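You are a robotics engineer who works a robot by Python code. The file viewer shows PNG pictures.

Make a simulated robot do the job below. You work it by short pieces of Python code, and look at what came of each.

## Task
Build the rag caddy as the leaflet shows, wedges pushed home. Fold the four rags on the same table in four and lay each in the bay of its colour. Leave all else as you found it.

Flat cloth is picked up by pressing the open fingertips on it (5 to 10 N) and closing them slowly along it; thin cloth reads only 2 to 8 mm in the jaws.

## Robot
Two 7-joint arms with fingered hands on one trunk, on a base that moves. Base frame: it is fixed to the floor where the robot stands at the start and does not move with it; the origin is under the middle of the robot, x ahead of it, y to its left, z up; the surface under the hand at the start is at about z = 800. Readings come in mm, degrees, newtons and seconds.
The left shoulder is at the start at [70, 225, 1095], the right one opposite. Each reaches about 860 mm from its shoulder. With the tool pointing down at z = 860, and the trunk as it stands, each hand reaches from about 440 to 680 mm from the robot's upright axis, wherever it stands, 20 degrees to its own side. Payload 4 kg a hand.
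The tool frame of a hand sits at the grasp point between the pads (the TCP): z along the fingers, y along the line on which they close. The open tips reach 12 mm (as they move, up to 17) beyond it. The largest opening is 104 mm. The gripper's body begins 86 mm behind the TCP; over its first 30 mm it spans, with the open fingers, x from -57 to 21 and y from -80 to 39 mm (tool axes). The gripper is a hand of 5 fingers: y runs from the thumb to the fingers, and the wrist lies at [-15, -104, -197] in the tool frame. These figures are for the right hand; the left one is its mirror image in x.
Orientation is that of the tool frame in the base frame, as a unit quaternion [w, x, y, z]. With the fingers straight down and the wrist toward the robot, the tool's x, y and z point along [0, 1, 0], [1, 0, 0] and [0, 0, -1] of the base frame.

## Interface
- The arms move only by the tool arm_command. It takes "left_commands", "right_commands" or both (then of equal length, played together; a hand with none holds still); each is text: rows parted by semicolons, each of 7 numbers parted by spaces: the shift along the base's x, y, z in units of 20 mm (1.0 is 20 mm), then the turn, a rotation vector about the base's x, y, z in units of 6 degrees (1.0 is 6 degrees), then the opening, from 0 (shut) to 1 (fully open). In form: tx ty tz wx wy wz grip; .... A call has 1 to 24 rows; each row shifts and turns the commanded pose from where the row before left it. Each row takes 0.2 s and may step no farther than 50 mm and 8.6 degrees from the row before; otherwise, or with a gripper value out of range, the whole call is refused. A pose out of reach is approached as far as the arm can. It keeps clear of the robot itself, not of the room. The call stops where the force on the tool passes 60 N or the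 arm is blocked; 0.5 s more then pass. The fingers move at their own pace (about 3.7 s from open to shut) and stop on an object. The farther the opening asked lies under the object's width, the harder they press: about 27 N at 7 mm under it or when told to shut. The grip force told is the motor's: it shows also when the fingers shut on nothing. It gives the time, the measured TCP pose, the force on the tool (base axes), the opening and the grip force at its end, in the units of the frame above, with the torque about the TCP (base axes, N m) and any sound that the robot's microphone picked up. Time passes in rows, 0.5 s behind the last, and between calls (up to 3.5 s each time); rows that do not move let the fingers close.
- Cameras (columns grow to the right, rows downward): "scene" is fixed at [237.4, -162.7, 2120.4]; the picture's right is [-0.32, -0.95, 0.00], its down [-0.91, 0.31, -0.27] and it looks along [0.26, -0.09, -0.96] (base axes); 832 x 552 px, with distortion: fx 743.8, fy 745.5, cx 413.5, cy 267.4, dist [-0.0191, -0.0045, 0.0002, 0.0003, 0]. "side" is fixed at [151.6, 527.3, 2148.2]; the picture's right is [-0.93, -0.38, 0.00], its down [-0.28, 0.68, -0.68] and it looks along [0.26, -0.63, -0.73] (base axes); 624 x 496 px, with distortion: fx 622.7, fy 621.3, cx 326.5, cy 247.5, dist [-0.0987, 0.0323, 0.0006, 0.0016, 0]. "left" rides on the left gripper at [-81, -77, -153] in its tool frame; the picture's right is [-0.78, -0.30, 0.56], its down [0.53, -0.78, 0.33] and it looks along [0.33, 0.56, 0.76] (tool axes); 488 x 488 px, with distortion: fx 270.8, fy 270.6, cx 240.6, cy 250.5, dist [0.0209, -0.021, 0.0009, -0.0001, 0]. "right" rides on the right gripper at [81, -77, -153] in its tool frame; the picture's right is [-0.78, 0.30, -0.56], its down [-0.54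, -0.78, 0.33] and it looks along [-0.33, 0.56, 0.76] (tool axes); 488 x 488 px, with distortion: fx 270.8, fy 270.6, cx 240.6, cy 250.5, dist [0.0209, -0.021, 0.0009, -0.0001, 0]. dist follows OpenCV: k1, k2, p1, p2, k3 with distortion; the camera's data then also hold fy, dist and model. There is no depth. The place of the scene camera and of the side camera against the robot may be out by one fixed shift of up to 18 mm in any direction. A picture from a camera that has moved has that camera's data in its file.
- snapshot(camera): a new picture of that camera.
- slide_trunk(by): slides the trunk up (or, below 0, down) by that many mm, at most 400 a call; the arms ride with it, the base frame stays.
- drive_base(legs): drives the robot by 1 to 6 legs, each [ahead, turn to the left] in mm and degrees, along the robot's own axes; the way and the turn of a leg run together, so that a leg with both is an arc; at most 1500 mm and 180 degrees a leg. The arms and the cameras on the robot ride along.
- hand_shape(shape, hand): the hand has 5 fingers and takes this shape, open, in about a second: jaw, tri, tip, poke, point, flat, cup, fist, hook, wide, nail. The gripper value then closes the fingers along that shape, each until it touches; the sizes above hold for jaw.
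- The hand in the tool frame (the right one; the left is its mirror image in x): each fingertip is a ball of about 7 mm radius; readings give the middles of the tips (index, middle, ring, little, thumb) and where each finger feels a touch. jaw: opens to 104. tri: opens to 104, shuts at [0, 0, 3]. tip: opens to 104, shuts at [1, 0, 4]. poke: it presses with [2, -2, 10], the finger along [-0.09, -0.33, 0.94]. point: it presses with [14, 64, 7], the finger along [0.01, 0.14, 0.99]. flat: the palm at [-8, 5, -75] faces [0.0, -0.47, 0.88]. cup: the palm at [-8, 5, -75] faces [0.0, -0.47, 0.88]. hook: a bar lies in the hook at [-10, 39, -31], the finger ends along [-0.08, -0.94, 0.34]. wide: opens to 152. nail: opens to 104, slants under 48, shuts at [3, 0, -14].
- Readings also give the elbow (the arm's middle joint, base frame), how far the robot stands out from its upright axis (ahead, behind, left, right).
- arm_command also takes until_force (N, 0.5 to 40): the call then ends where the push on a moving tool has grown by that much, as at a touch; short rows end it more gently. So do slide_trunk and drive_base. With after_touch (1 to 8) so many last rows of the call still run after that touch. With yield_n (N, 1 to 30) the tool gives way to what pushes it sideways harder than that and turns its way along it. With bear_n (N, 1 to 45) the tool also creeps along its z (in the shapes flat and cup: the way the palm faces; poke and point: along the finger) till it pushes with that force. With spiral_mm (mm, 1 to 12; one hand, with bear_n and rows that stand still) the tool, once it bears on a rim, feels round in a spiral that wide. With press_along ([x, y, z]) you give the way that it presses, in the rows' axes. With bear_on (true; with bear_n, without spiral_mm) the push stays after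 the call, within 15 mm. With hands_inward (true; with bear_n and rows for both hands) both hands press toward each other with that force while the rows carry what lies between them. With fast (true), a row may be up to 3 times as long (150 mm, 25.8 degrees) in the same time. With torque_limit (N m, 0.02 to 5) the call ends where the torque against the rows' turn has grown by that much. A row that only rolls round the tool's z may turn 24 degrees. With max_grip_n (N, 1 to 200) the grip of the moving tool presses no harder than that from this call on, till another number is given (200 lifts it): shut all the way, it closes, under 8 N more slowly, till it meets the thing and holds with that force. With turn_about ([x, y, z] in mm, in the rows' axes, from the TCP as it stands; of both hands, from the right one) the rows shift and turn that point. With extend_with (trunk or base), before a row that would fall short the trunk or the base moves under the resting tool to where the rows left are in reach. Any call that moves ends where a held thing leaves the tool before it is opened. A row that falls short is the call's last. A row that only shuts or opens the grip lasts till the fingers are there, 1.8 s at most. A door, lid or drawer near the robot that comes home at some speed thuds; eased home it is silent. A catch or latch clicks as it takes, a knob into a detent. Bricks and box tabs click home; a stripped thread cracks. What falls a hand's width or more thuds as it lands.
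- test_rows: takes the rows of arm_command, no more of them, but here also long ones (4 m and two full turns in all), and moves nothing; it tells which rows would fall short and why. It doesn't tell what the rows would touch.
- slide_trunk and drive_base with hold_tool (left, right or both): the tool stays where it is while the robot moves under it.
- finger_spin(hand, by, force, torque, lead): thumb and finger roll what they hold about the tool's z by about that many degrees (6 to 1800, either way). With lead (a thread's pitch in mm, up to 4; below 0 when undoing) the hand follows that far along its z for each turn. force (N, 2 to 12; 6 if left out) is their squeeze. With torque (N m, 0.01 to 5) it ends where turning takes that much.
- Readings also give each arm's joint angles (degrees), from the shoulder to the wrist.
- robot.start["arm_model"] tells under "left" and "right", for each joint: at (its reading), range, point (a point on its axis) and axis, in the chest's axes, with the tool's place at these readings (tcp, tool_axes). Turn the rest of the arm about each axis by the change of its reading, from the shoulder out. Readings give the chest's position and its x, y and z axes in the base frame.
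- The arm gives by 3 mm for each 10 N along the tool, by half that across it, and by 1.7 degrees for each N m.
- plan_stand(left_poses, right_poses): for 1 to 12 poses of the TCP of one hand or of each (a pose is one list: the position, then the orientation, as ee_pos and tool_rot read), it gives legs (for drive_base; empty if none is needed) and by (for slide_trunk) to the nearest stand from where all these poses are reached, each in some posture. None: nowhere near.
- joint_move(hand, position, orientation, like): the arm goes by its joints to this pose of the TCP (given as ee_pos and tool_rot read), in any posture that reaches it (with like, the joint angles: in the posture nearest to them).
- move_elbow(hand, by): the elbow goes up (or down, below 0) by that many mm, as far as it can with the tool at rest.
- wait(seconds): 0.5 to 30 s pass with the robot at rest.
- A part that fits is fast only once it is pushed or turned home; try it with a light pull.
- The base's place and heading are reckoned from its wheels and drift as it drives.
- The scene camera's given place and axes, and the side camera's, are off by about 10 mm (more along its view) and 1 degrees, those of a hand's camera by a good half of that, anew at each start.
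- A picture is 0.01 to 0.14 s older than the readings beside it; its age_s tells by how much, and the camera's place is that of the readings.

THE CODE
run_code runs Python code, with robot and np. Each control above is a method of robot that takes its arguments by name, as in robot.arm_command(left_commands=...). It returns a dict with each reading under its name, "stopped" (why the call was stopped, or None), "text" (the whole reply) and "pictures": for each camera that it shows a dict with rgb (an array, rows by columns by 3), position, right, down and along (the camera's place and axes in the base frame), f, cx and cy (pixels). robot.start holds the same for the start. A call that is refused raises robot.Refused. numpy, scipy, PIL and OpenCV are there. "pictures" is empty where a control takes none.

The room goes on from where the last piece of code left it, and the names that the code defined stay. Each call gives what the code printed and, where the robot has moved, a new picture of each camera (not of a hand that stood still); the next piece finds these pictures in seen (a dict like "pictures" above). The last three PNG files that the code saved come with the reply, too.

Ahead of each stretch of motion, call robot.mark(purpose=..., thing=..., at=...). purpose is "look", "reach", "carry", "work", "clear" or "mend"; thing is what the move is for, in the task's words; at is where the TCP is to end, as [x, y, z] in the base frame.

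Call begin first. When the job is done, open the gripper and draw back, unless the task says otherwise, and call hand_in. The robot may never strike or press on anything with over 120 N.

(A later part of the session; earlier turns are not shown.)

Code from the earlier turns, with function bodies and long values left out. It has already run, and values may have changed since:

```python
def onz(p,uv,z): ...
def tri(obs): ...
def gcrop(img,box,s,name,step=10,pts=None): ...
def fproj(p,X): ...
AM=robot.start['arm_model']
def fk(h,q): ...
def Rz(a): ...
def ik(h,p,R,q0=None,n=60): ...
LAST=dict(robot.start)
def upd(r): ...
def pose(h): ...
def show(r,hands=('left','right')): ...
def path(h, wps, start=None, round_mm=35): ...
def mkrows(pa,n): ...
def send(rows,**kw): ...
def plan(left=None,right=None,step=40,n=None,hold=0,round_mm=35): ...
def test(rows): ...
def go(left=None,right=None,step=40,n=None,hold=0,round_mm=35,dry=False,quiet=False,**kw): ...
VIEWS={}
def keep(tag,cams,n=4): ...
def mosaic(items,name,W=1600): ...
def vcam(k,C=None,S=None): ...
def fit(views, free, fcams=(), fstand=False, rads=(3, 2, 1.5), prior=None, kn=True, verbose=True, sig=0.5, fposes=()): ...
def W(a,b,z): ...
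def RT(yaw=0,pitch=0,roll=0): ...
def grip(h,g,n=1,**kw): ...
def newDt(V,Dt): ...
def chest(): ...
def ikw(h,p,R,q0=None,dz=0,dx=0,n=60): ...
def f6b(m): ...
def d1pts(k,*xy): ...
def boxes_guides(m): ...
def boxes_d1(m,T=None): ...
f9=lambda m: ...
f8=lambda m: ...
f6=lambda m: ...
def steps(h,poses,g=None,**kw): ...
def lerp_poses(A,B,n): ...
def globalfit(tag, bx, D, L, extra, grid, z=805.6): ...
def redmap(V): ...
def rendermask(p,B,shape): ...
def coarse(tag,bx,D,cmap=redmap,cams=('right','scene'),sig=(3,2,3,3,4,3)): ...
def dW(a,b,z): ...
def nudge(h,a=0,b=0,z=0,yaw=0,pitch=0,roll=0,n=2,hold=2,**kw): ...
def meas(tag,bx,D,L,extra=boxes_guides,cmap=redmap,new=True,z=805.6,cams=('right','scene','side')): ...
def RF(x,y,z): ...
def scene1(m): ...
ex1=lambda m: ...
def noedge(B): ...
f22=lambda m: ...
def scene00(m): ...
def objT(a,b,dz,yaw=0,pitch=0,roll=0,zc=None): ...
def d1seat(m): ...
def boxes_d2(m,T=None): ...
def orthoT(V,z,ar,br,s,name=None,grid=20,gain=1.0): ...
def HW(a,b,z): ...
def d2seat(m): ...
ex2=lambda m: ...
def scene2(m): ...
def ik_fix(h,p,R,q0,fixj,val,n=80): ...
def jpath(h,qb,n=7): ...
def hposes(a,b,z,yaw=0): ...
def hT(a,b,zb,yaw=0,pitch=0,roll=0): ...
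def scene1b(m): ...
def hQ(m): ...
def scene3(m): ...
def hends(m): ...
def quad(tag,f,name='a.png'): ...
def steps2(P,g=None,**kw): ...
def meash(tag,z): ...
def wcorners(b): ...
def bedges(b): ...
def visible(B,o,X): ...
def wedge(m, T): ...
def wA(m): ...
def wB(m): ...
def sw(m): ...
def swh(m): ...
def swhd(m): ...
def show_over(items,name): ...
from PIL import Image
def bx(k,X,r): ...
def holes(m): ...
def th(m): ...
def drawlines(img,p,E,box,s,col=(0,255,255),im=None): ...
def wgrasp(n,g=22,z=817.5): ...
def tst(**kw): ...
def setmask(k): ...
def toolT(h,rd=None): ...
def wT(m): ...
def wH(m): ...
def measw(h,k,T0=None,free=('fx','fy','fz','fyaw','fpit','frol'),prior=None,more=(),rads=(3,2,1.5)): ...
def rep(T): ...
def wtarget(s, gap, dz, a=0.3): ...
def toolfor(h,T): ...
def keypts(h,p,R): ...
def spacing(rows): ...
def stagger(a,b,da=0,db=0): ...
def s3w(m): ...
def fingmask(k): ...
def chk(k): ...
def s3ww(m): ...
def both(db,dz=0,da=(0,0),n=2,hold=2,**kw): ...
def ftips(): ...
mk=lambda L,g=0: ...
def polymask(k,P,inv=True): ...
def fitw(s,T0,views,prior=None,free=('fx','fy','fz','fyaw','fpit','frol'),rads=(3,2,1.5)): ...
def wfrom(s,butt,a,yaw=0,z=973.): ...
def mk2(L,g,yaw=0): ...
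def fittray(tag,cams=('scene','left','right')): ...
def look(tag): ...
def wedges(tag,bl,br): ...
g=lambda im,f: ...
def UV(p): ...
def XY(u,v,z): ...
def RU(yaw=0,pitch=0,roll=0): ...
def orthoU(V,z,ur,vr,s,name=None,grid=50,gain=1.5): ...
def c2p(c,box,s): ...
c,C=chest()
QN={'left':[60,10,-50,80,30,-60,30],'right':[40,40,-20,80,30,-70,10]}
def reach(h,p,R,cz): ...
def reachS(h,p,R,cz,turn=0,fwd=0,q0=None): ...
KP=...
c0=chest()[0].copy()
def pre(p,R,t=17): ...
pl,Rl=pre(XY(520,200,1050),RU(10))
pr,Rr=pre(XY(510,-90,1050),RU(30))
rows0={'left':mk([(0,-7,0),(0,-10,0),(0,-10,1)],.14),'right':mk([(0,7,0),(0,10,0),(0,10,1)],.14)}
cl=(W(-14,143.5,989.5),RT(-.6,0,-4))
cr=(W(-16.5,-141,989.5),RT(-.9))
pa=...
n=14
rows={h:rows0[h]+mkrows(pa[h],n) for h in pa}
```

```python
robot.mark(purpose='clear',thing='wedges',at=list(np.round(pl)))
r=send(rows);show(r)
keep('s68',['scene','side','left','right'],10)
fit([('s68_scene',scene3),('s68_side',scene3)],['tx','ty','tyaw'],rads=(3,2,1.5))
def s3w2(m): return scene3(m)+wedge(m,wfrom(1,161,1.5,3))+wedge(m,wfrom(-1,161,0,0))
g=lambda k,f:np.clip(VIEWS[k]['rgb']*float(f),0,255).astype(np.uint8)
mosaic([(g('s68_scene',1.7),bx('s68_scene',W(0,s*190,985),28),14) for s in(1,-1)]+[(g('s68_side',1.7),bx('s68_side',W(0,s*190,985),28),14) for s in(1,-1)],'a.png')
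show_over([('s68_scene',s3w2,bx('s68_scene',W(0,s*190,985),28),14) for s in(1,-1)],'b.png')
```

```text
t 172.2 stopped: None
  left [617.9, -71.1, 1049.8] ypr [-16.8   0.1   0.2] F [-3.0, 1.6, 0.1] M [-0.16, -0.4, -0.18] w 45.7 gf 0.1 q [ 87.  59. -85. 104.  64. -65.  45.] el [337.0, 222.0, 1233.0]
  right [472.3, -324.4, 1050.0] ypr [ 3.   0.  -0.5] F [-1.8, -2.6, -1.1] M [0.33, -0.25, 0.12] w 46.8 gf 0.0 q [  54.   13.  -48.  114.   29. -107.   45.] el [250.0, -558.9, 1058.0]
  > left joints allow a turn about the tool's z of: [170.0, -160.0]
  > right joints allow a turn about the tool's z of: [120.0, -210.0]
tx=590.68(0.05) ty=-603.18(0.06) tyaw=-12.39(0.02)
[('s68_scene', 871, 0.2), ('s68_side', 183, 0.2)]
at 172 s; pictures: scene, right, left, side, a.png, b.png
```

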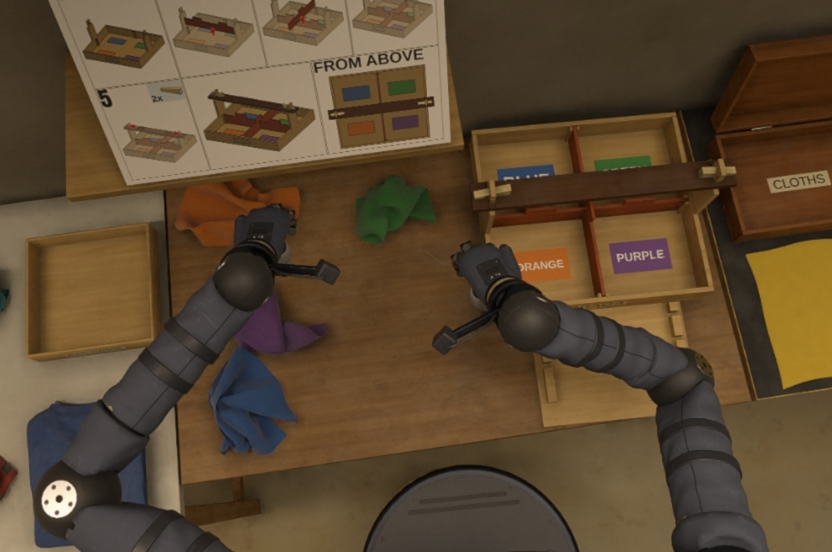

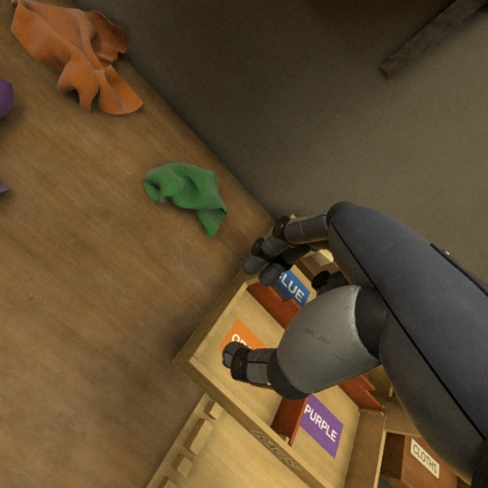

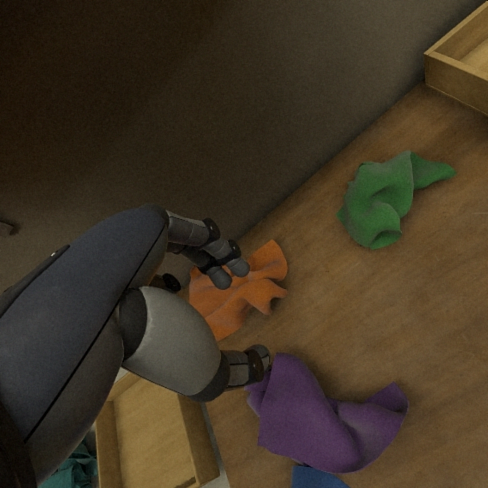

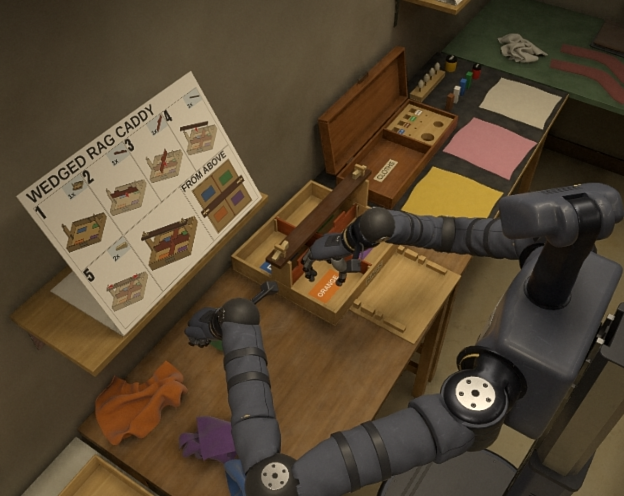

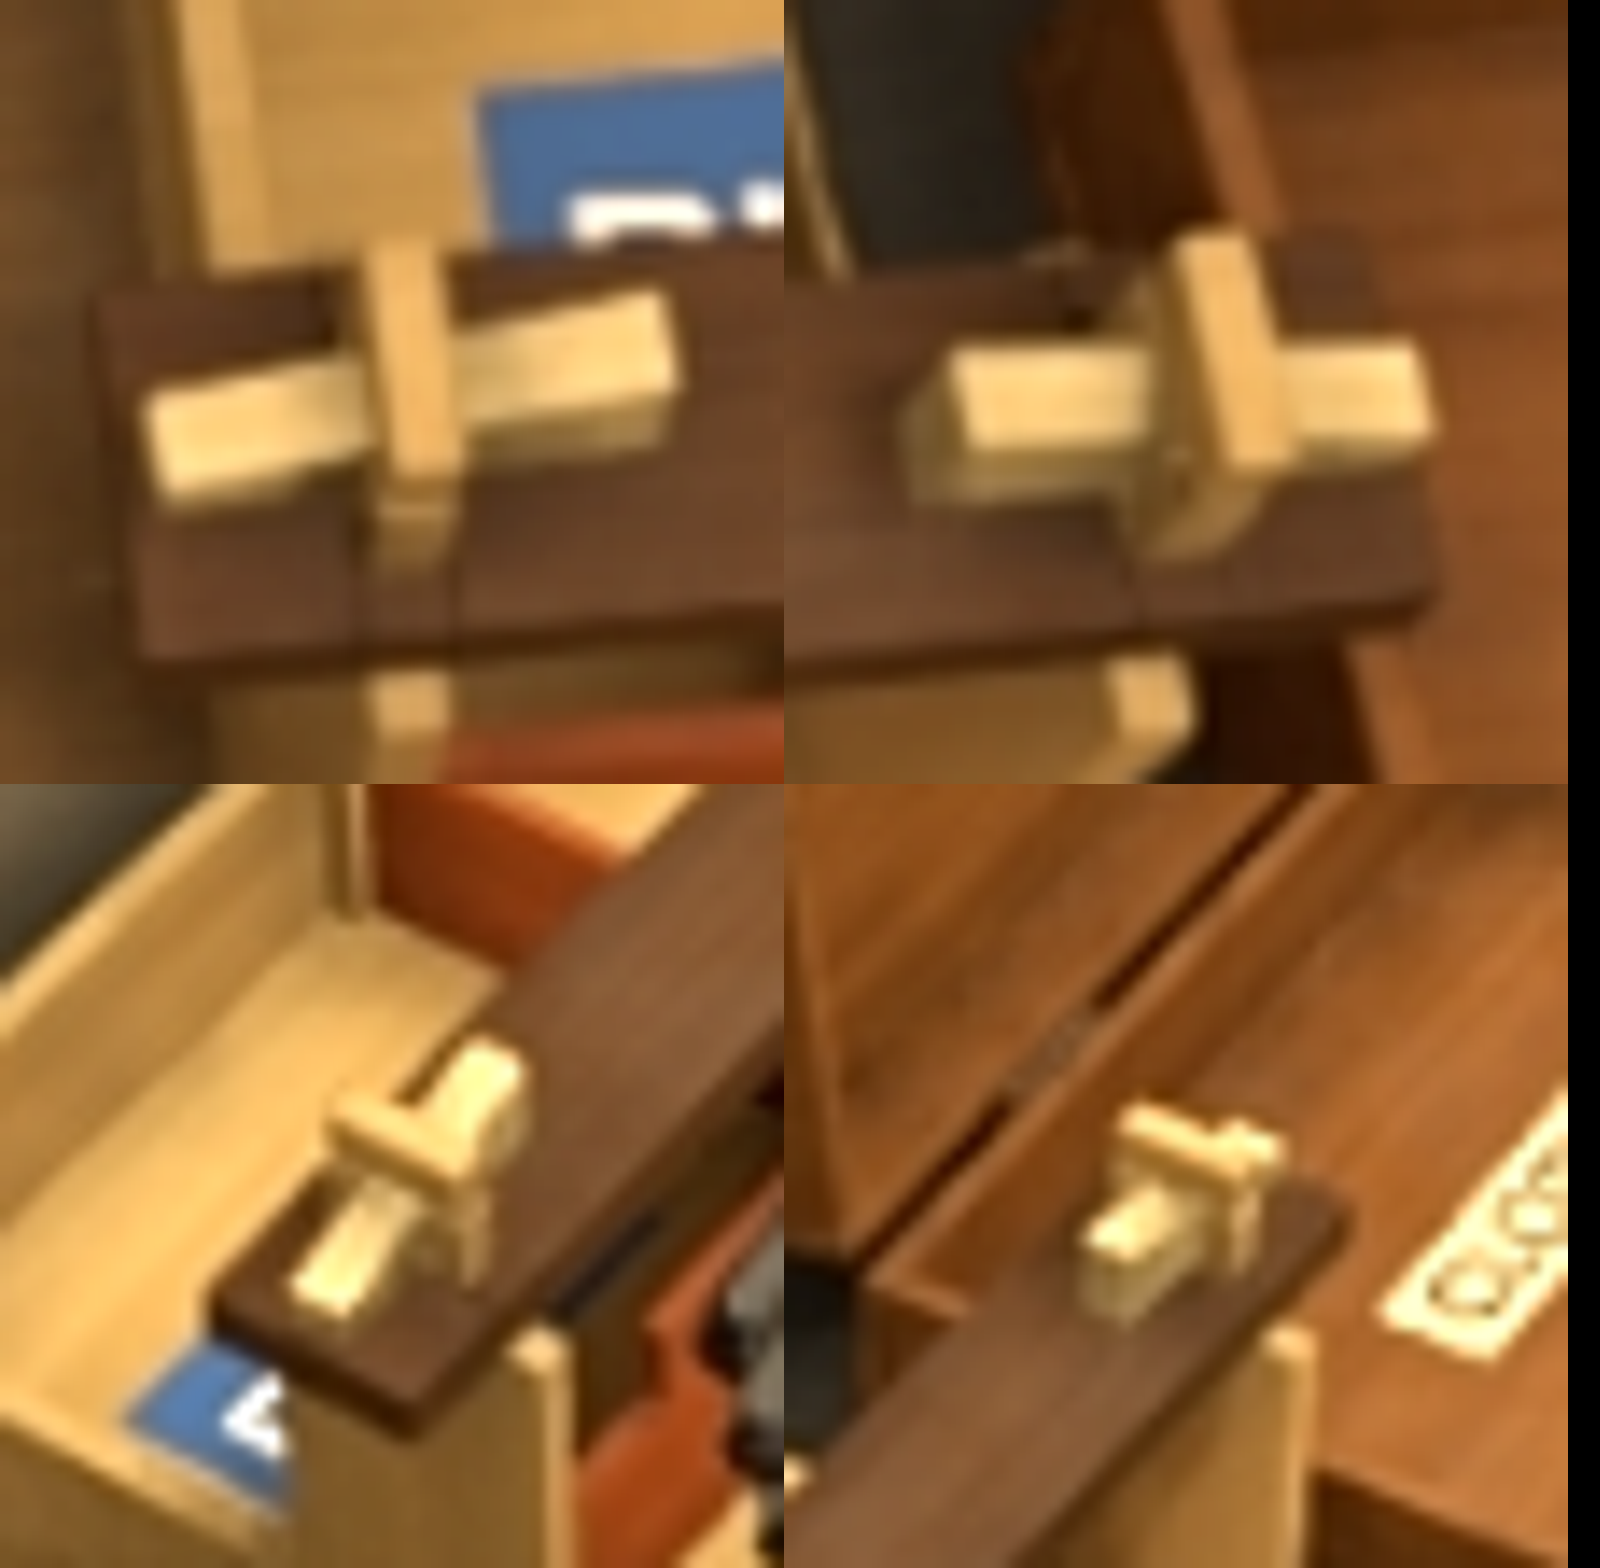

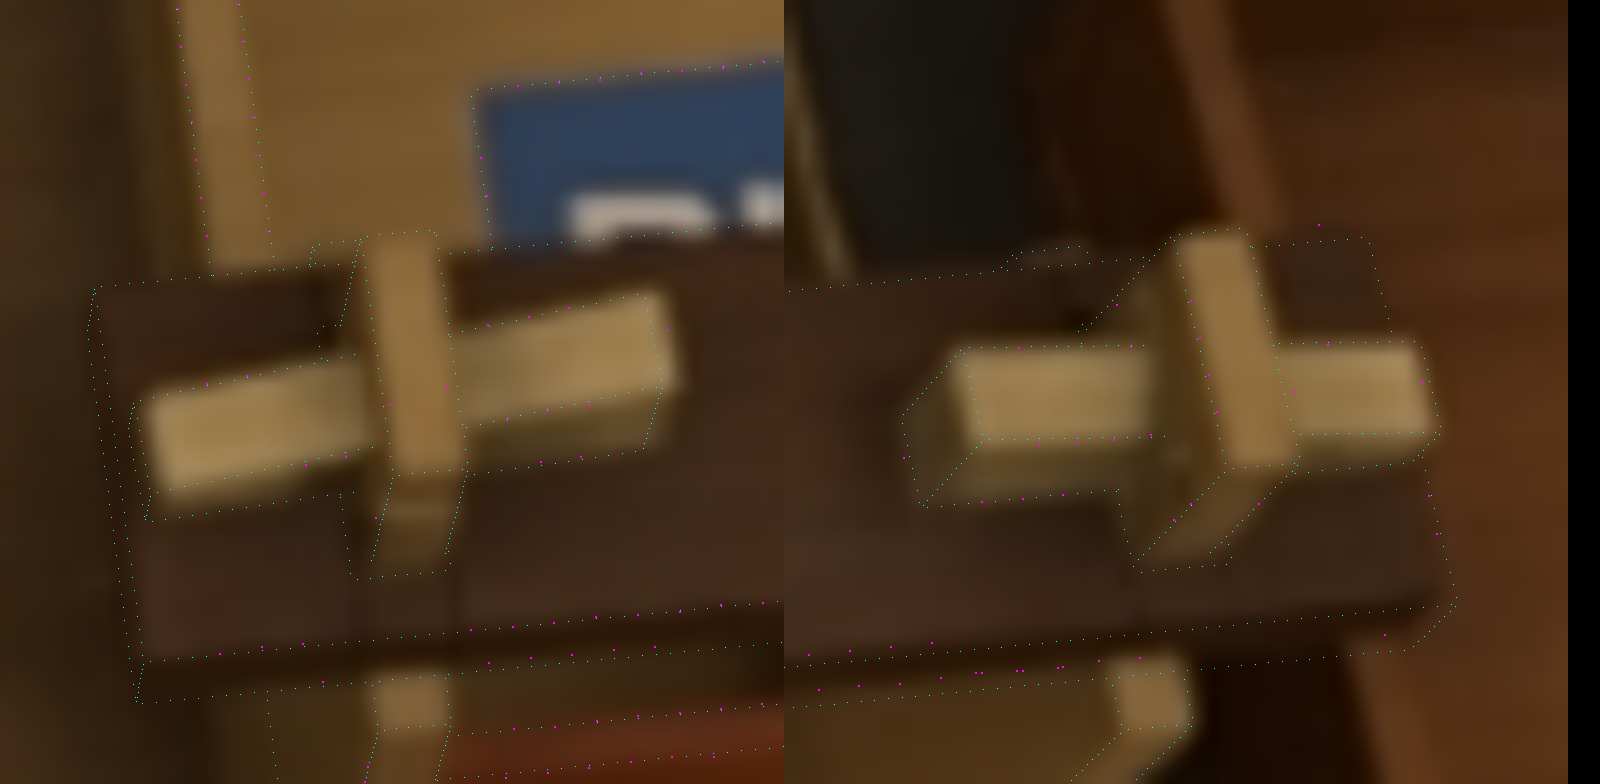

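```python
robot.mark(purpose='reach',thing='purple rag',at=list(np.round(XY(510,-90,960))))
r=upd(robot.drive_base(legs=[[0,17]]));show(r);print(r['robot x, y, heading'])
if not r['stopped']:
    r=upd(robot.slide_trunk(by=-90));show(r);print(r['chest position'])
keep('s69',['scene','side','left','right'],8)
for h in('left','right'): print(h,UV(pose(h)[0]))
show_over([('s69_right',scene3,(0,0,488,488),2)],'a.png')
```

```text
t 173.7 stopped: None
  left [551.1, 106.0, 1049.4] ypr [-0.2  0.2  0.3] F [-0.6, -0.6, -0.8] M [-0.06, 0.08, -0.05] w 45.7 gf 0.1 q [ 87.  59. -85. 104.  64. -65.  45.] el [197.0, 306.0, 1233.0]
  right [484.3, -177.8, 1050.3] ypr [19.8  0.1 -0.5] F [-1.5, -1.5, -2.0] M [0.37, -0.17, 0.09] w 46.8 gf 0.0 q [  54.   12.  -48.  114.   29. -107.   45.] el [339.0, -465.0, 1058.0]
[-21.9, -208.8, 4.3]
t 175.4 stopped: None
  left [551.1, 107.1, 960.2] ypr [-0.2  0.1  0.2] F [0.6, 0.2, -2.5] M [-0.1, -0.14, -0.04] w 45.7 gf 0.1 q [ 87.  59. -85. 104.  64. -65.  45.] el [198.0, 306.0, 1144.0]
  right [483.8, -176.6, 961.8] ypr [19.8  0.  -0.6] F [-1.0, -1.7, -1.2] M [0.32, -0.1, 0.15] w 46.8 gf 0.1 q [  54.   12.  -48.  114.   29. -107.   45.] el [339.0, -465.0, 968.9]
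[-20.6, -209.6, 1151.1]
left [524.8 199.3 960.2]
right [506.8 -91.7 961.8]
at 175 s; pictures: scene, right, left, side, a.png
```

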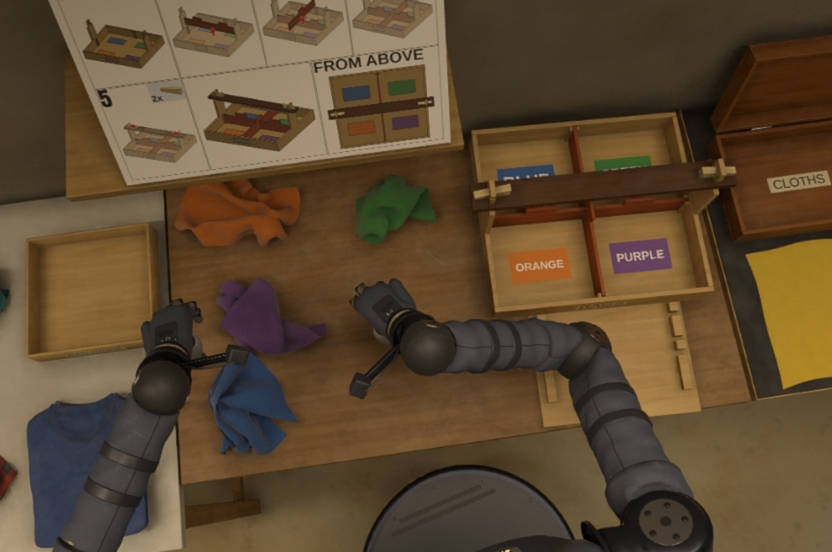

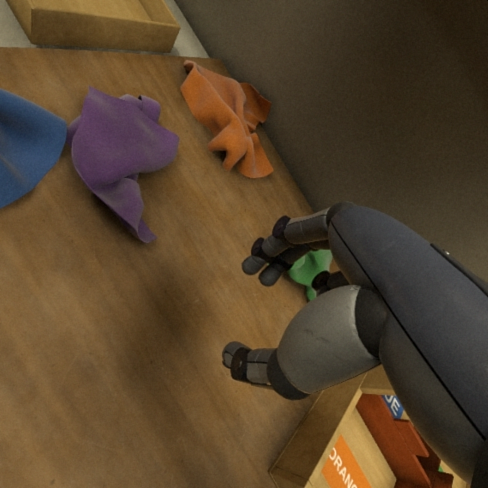

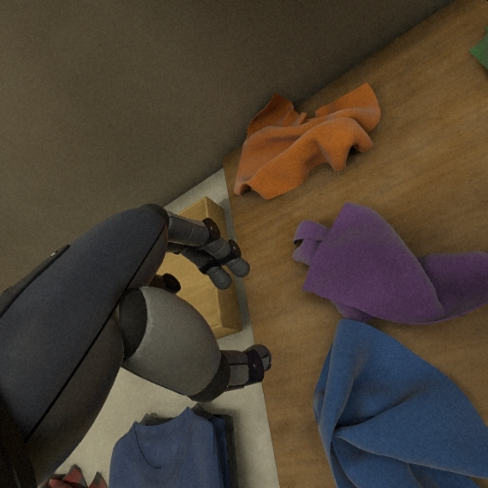

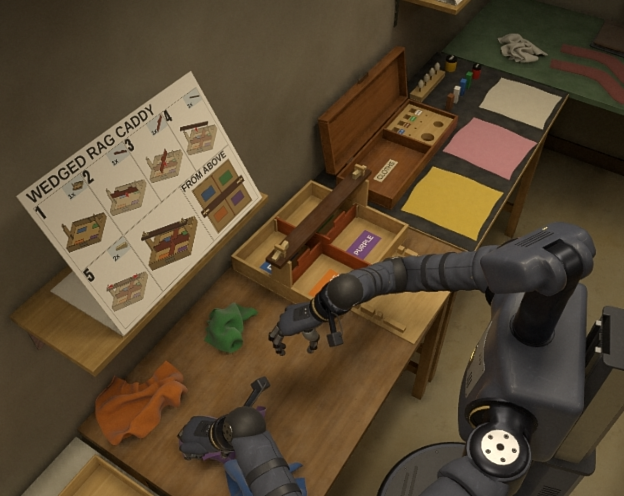

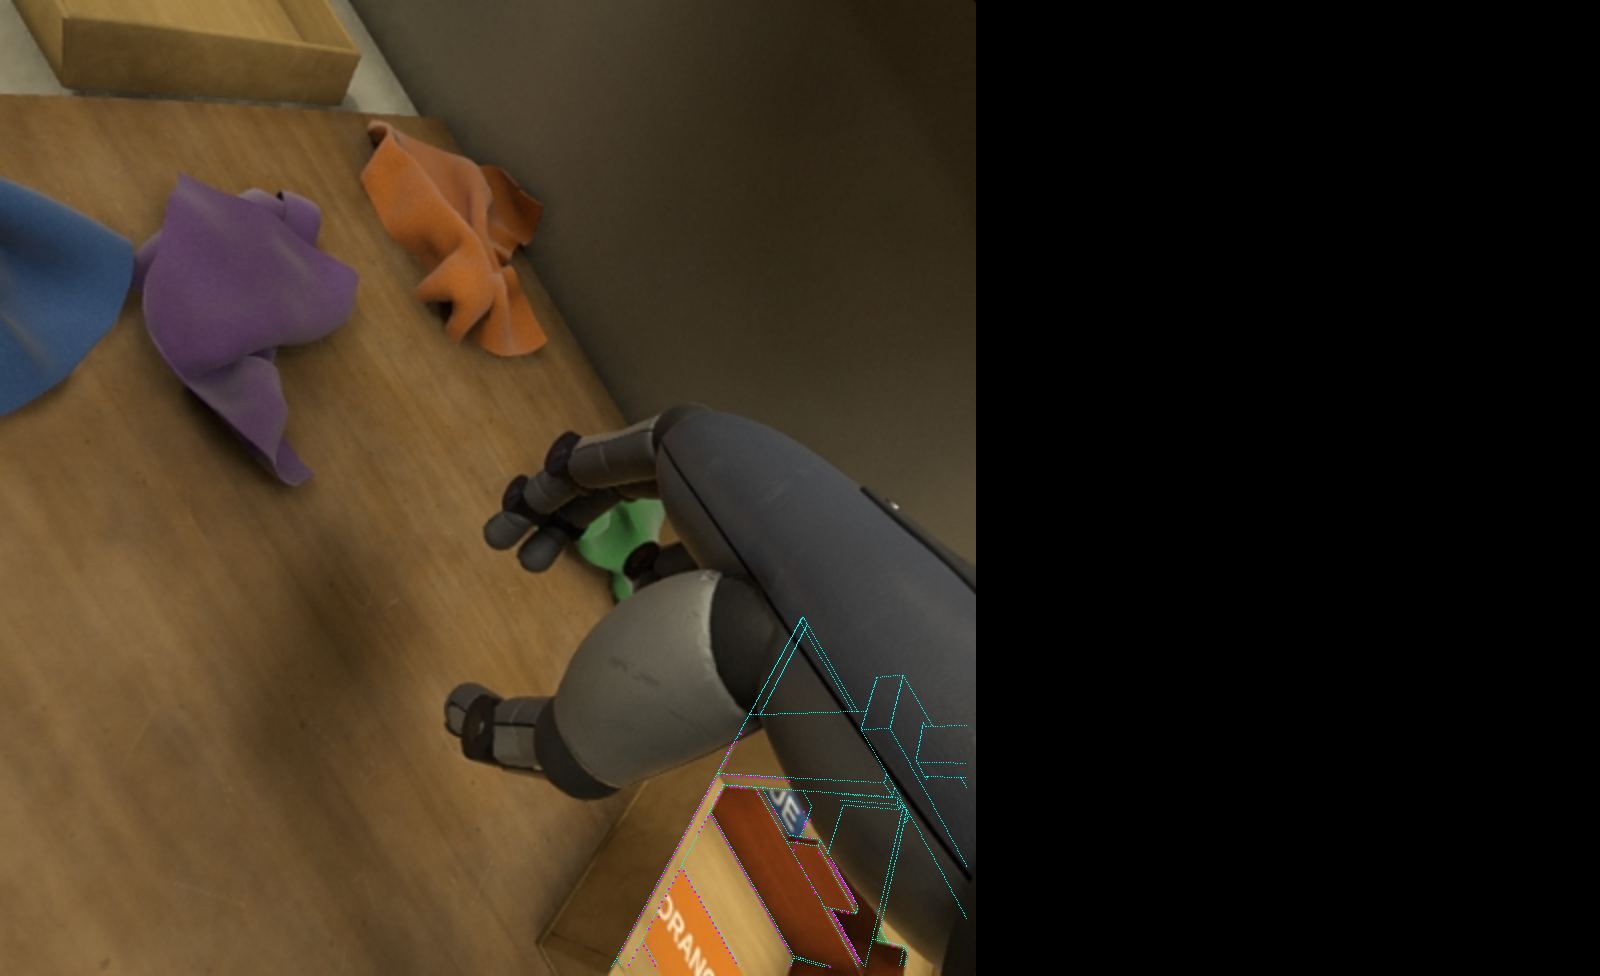

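```python
def gam(k,f=1.6): return np.clip(255*(VIEWS[k]['rgb']/255.*f)**0.85,0,255).astype(np.uint8)
gcrop(gam('s69_right'),(55,75,195,255),6,'a.png',10)
gcrop(gam('s69_left',1.9),(280,190,488,340),6,'b.png',10)
gcrop(gam('s68_left',1.9),(240,340,420,488),6,'c.png',10)
```

```text
at 175 s; pictures: a.png, b.png, c.png
```

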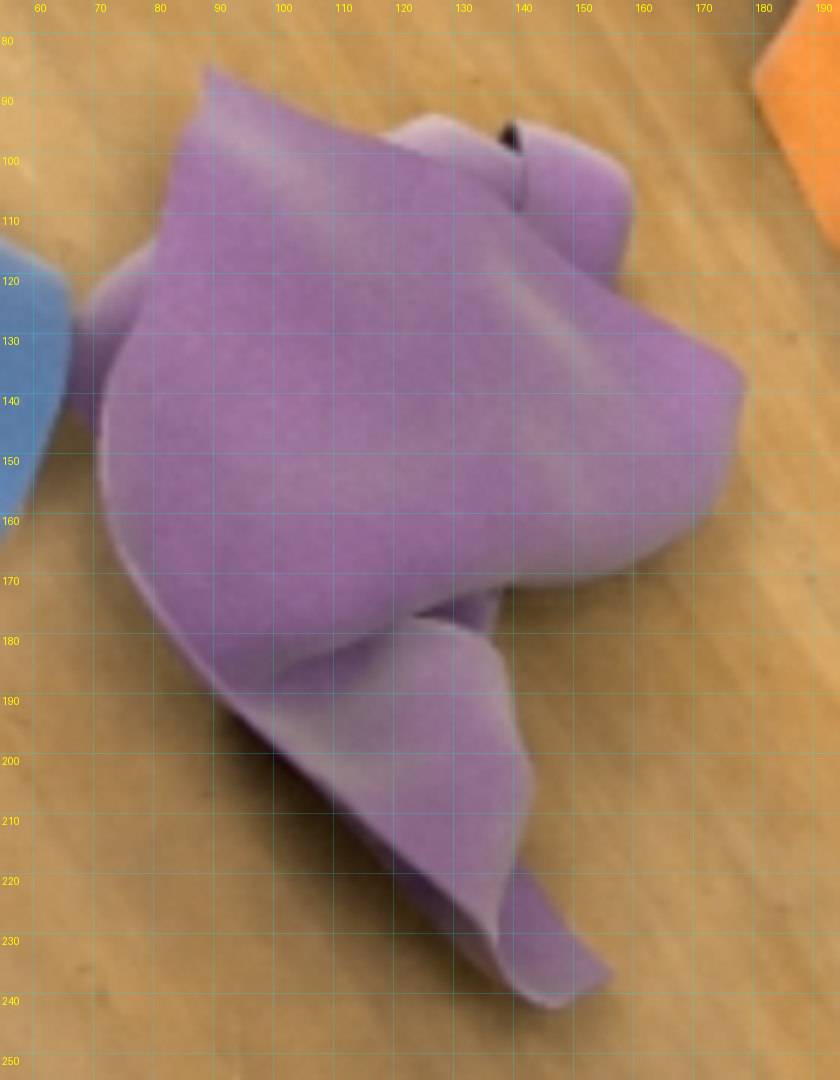

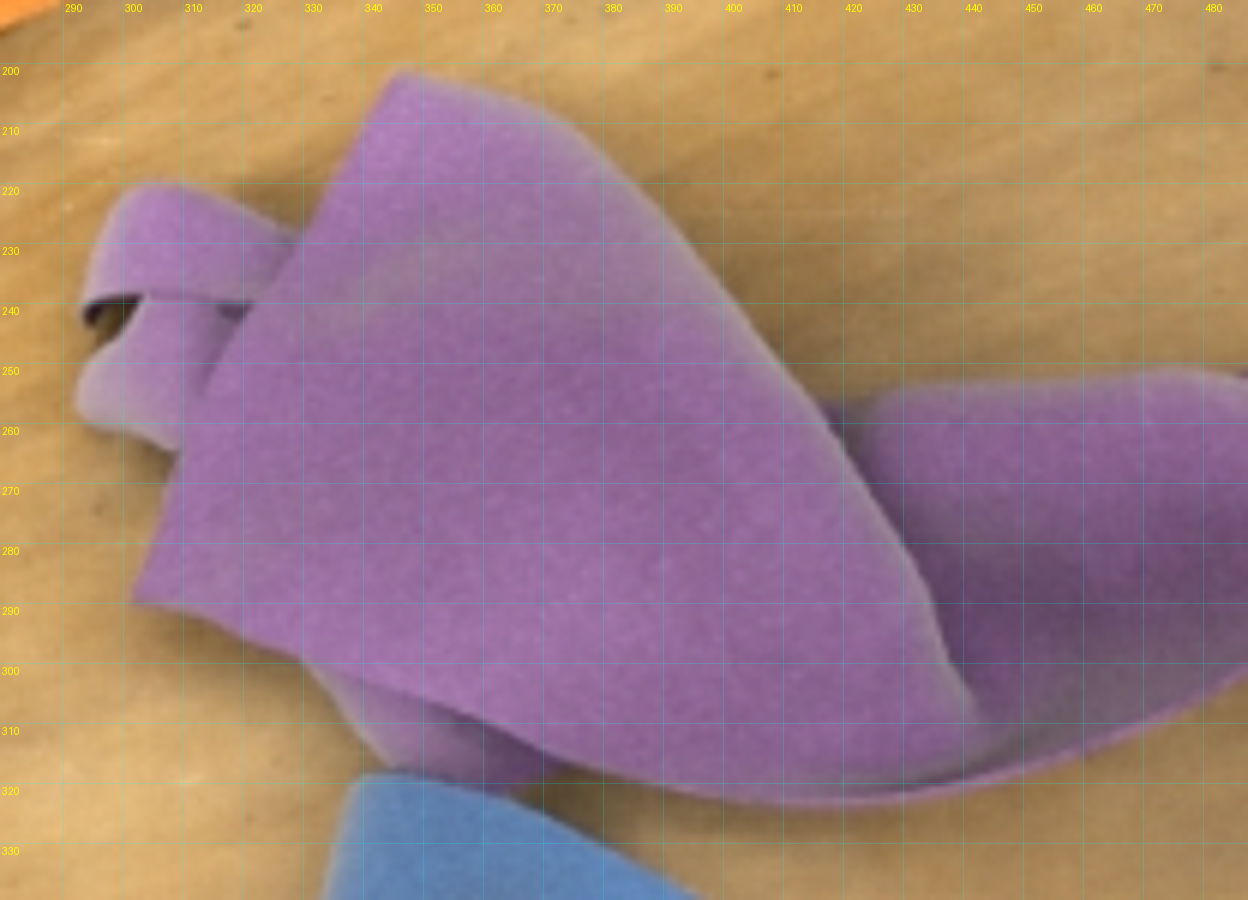

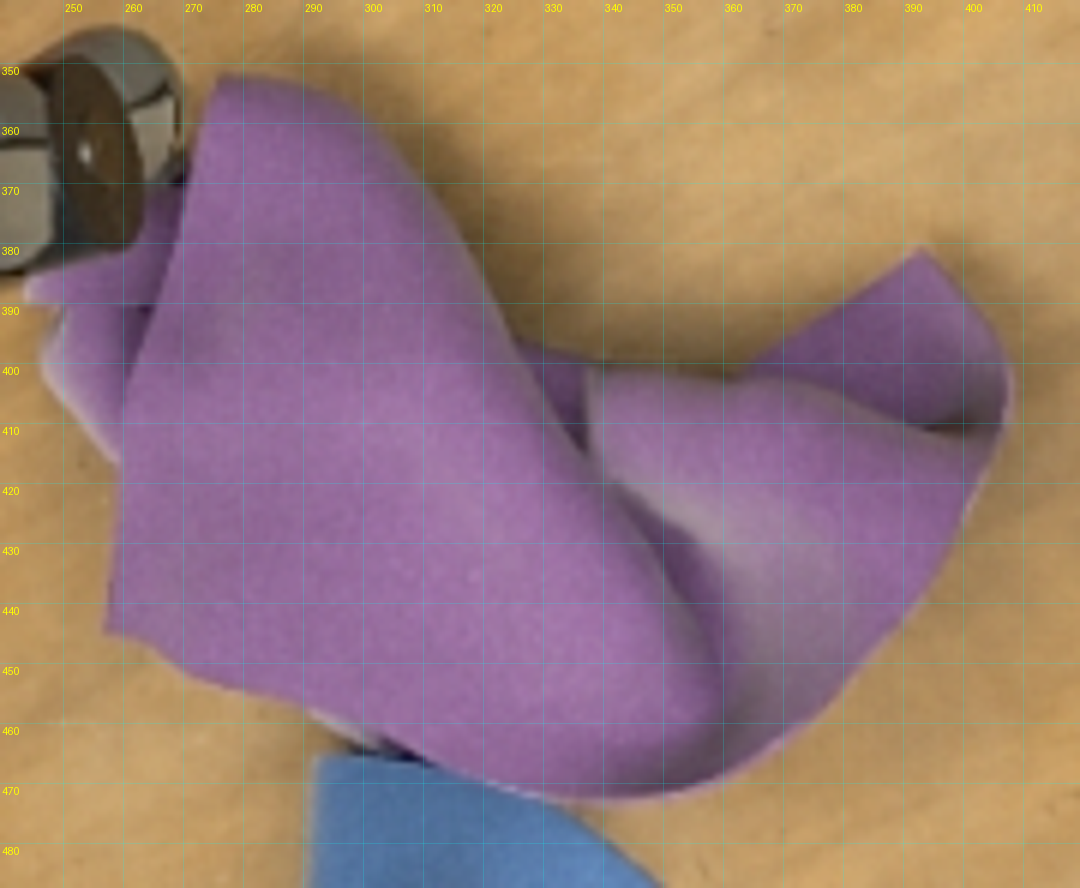

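```python
def T3(*obs):
    X,e=tri([(vcam(k),np.array(uv,float)) for k,uv in obs]);return UV(X),e
print('P1',T3(('s69_right',(88.5,85)),('s69_left',(301.5,289.7)),('s68_left',(256.7,445))),T3(('s69_right',(88.5,85)),('s69_left',(301.5,289.7))),T3(('s68_left',(256.7,445)),('s67_scene',c2p((86,892-522),(205,265),6))))
print('P2',T3(('s69_right',(157,237)),('s68_left',(393,380.7))))
def curve3(ka,A,kb,B):
    pa,pb=vcam(ka),vcam(kb);B=np.array(B,float);t=np.linspace(0,len(B)-1,400);Bd=np.c_[np.interp(t,range(len(B)),B[:,0]),np.interp(t,range(len(B)),B[:,1])]
    from scipy.spatial import cKDTree
    tr=cKDTree(Bd);out=[]
    for uv in A:
        zs=np.arange(796,900,.25);X=np.array([onz(pa,np.array(uv,float),z) for z in zs]);d,i=tr.query(fproj(pb,X));j=d.argmin();out.append(np.r_[UV(X[j]),d[j].round(1)])
    return np.array(out)
A=[(256.7,445),(272,452.5),(290,457.5),(312,467.5),(338,473),(360,469.5),(378,457),(395,436),(405,416),(408,403),(402,390),(393,380.7)]
B=[(88.5,85),(84,97),(81,113),(77,127),(72,138),(70.5,150),(72.5,163),(80,177),(92,192),(110,208),(128,224),(136,233),(139,239),(146,242.5),(152,240.5),(157,237)]
E=curve3('s68_left',A,'s69_right',B);print(E,np.linalg.norm(np.diff(E[:,:3],axis=0),axis=1).sum())
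```

```text
P1 (array([567.1, 192.2, 839.9]), [0.5, 0.4, 0.8]) (array([567.1, 191.9, 839.5]), [0.0, 0.0]) (array([566.7, 191. , 842.9]), [0.3, 0.3])
P2 (array([555.7,   9.1, 805.6]), [0.4, 0.4])
[[567.2 193.6 839.2   1.3]
 [552.2 174.  844.    0.1]
 [539.5 156.2 840.    0.2]
 [522.  134.8 841.7   0. ]
 [507.4 111.8 836.7   0. ]
 [502.4  86.6 840.2   0.1]
 [505.1  62.3 843.2   0.1]
 [513.5  35.9 843.    0.4]
 [523.2  17.6 833.    0.1]
 [531.1   8.9 819.2   0.1]
 [543.7   7.  808.7   0. ]
 [556.   10.5 796.5   0.6]] 256.343900980537
at 175 s; pictures: none, as the robot has not moved
```

```python
def fmt(t): return '\n'.join(l[:300] for l in t.split('\n') if 'fingertips at' not in l)
RL=RU(-35,-45);pL=XY(566,171,843);RR=RU(18);pR=XY(527,20,816)
for h,p,R in(('left',pL,RL),('right',pR,RR)):
    q,e,a,mg,el=ikw(h,p,R);print(h,np.round(q),round(e),round(mg),UV(el))
wl=[(pL-RL[:,2]*80+[0,0,15],RU(-30,-38),.32),(pL-RL[:,2]*35,RL,.32)]
wr=[(pR+[0,0,90]+XY(-5,-25,0),RU(22),.36),(pR+[0,0,48],RR,.36)]
rows=plan(wl,wr);print(len(rows['left']),spacing(rows));print(fmt(test(rows)))
```

```text
left [ 63.  57. -93.  77.  25.  32.  47.] 0 54 [ 130.   326.9 1060.9]
right [ 60.   2. -77.  84.  23. -85.  72.] 0 25 [ 415.5 -335.7  988.2]
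11 [167, 156, 150, 148, 150, 155, 163, 172, 178, 174, 166]
every row is in reach
at 175 s; pictures: scene, side
```

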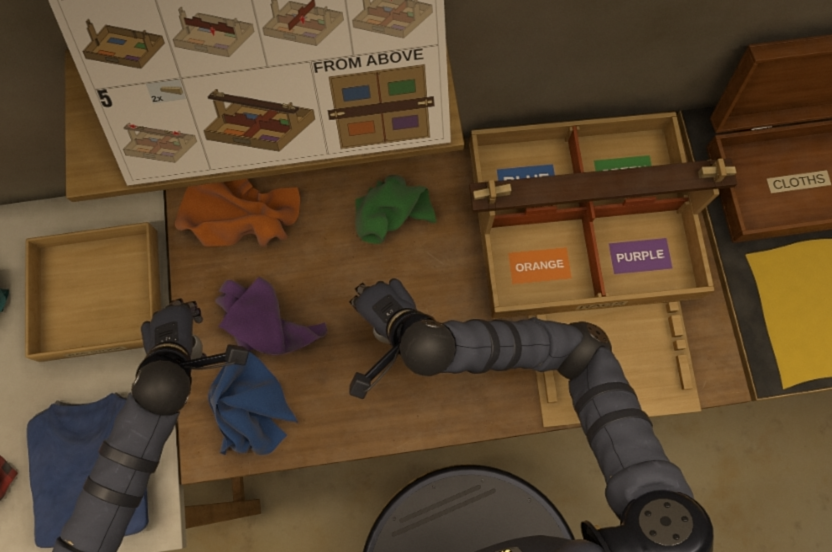

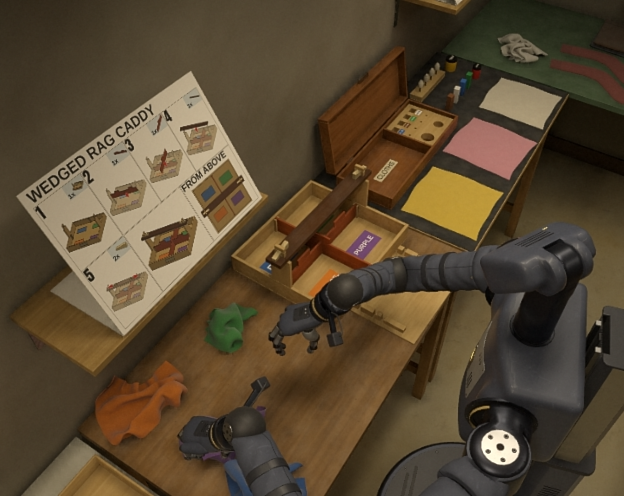

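```python
robot.mark(purpose='reach',thing='purple rag',at=list(np.round(pR)))
r=send(rows);show(r)
keep('s70',['scene','side','left','right'],5)
def marks(k,Ps): return [fproj(vcam(k),np.array([p]))[0] for p in Ps]
def tipsat(h,p,R): return [p+R@np.array(LAST[h+'_fingertips'][i]) for i in(0,1,4)]
i1=gcrop(gam('s70_left',1.9),(170,200,370,400),4,'a.png',0,marks('s70_left',[pL]+tipsat('left',pL,RL)))
i2=gcrop(gam('s70_right',1.6),(110,220,310,420),4,'a.png',0,marks('s70_right',[pR]+tipsat('right',pR,RR)))
Image.fromarray(np.hstack([np.array(i1),np.array(i2)])).save('a.png')
```

```text
t 178.0 stopped: None
  left [569.0, 89.1, 866.8] ypr [-44.6 -44.9  -0.2] F [-2.6, 1.3, -0.1] M [-0.31, 0.11, 0.23] w 31.7 gf 0.0 q [ 26.  52. -33.  83. 140. -36. -87.] el [122.0, 282.0, 971.0]
  right [523.0, -70.0, 863.1] ypr [8.2 0.1 0.1] F [-1.2, -1.4, -0.2] M [0.19, -0.11, 0.18] w 36.4 gf 0.0 q [ 60.   1. -70.  87.  23. -91.  67.] el [353.0, -395.0, 991.0]
  > left joints allow a turn about the tool's z of: [130.0, -60.0]
  > right joints allow a turn about the tool's z of: [70.0, -130.0]
at 178 s; pictures: scene, right, left, side, a.png
```

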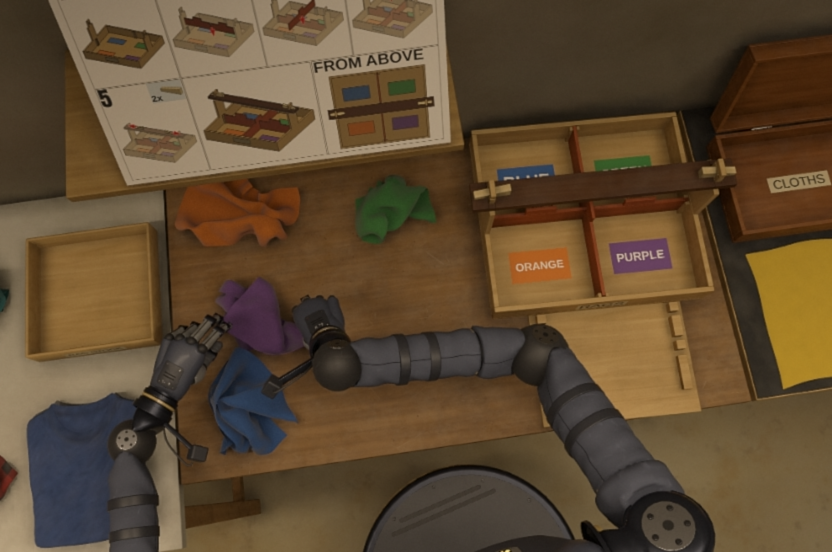

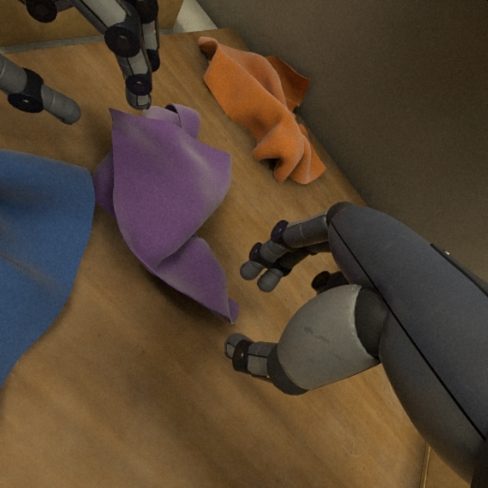

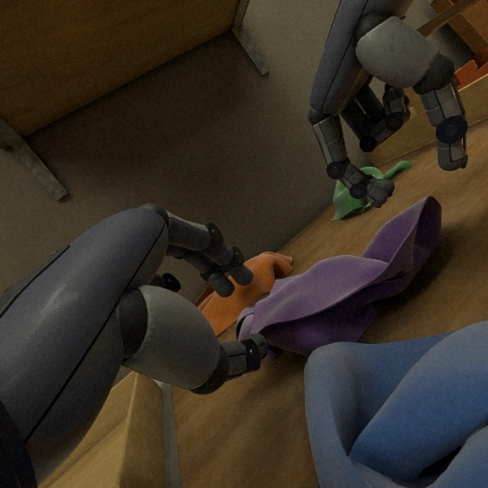

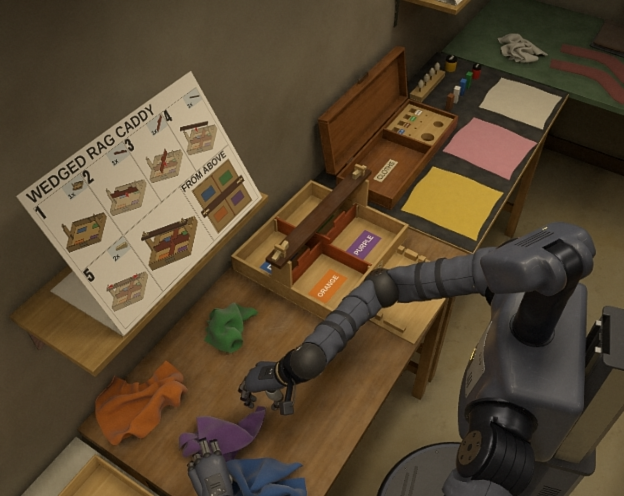

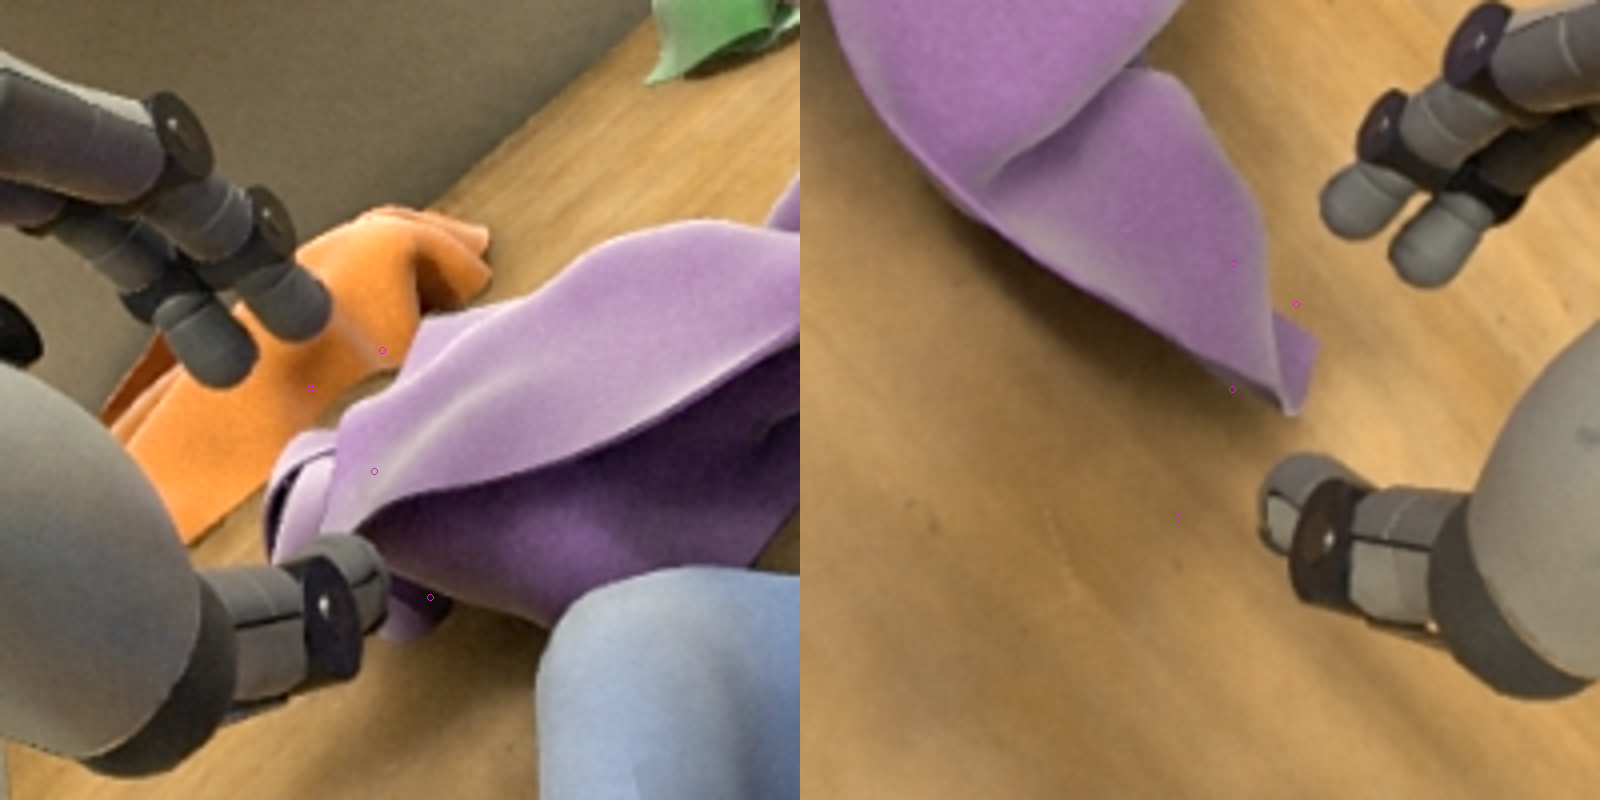

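```python
pR=XY(530,15,822)
r=go(left=[(pL+[0,0,-1],RL,.32)],right=[(pR+[0,0,20],RR,.32),(pR,RR,.32)],step=16,quiet=True)
r=grip(['left','right'],0.0,2)
keep('s71',['scene','side','left','right'],5)
mosaic([(gam('s71_left',1.9),(170,130,488,400),2.5),(gam('s71_right',1.6),(20,130,338,400),2.5)],'a.png')
```

```text
t 181.8 stopped: None
  left [586.9, 72.5, 842.0] ypr [-44.7 -44.9   0. ] F [-2.4, -1.1, -0.5] M [-0.23, 0.1, 0.37] w 0.0 gf 27.1 q [ 28.  47. -35.  77. 138. -36. -89.] el [140.0, 262.0, 954.0]
  right [524.7, -75.9, 821.2] ypr [8.2 0.1 0.1] F [-1.7, -0.7, 0.2] M [0.16, -0.07, 0.12] w 0.0 gf 27.3 q [ 56.   2. -72.  85.  20. -87.  67.] el [343.0, -402.0, 972.0]
  > left_mean force: [-2.33, -1.05, -0.39]
  > right_mean force: [-1.68, -0.73, 0.25]
  > left joints allow a turn about the tool's z of: [120.0, -60.0]
  > right joints allow a turn about the tool's z of: [50.0, -130.0]
  tips [[-9.5, 2.1, 4.0], [9.1, 3.0, 5.3], [24.6, -6.7, -63.7], [36.3, -8.2, -70.3], [-0.2, -8.6, 4.9]]
  tips [[8.6, 0.3, 2.6], [-9.5, 4.1, 5.3], [-25.5, -7.5, -62.7], [-35.7, -8.3, -68.0], [-2.2, -6.9, 4.8]]
at 182 s; pictures: scene, right, left, side, a.png
```

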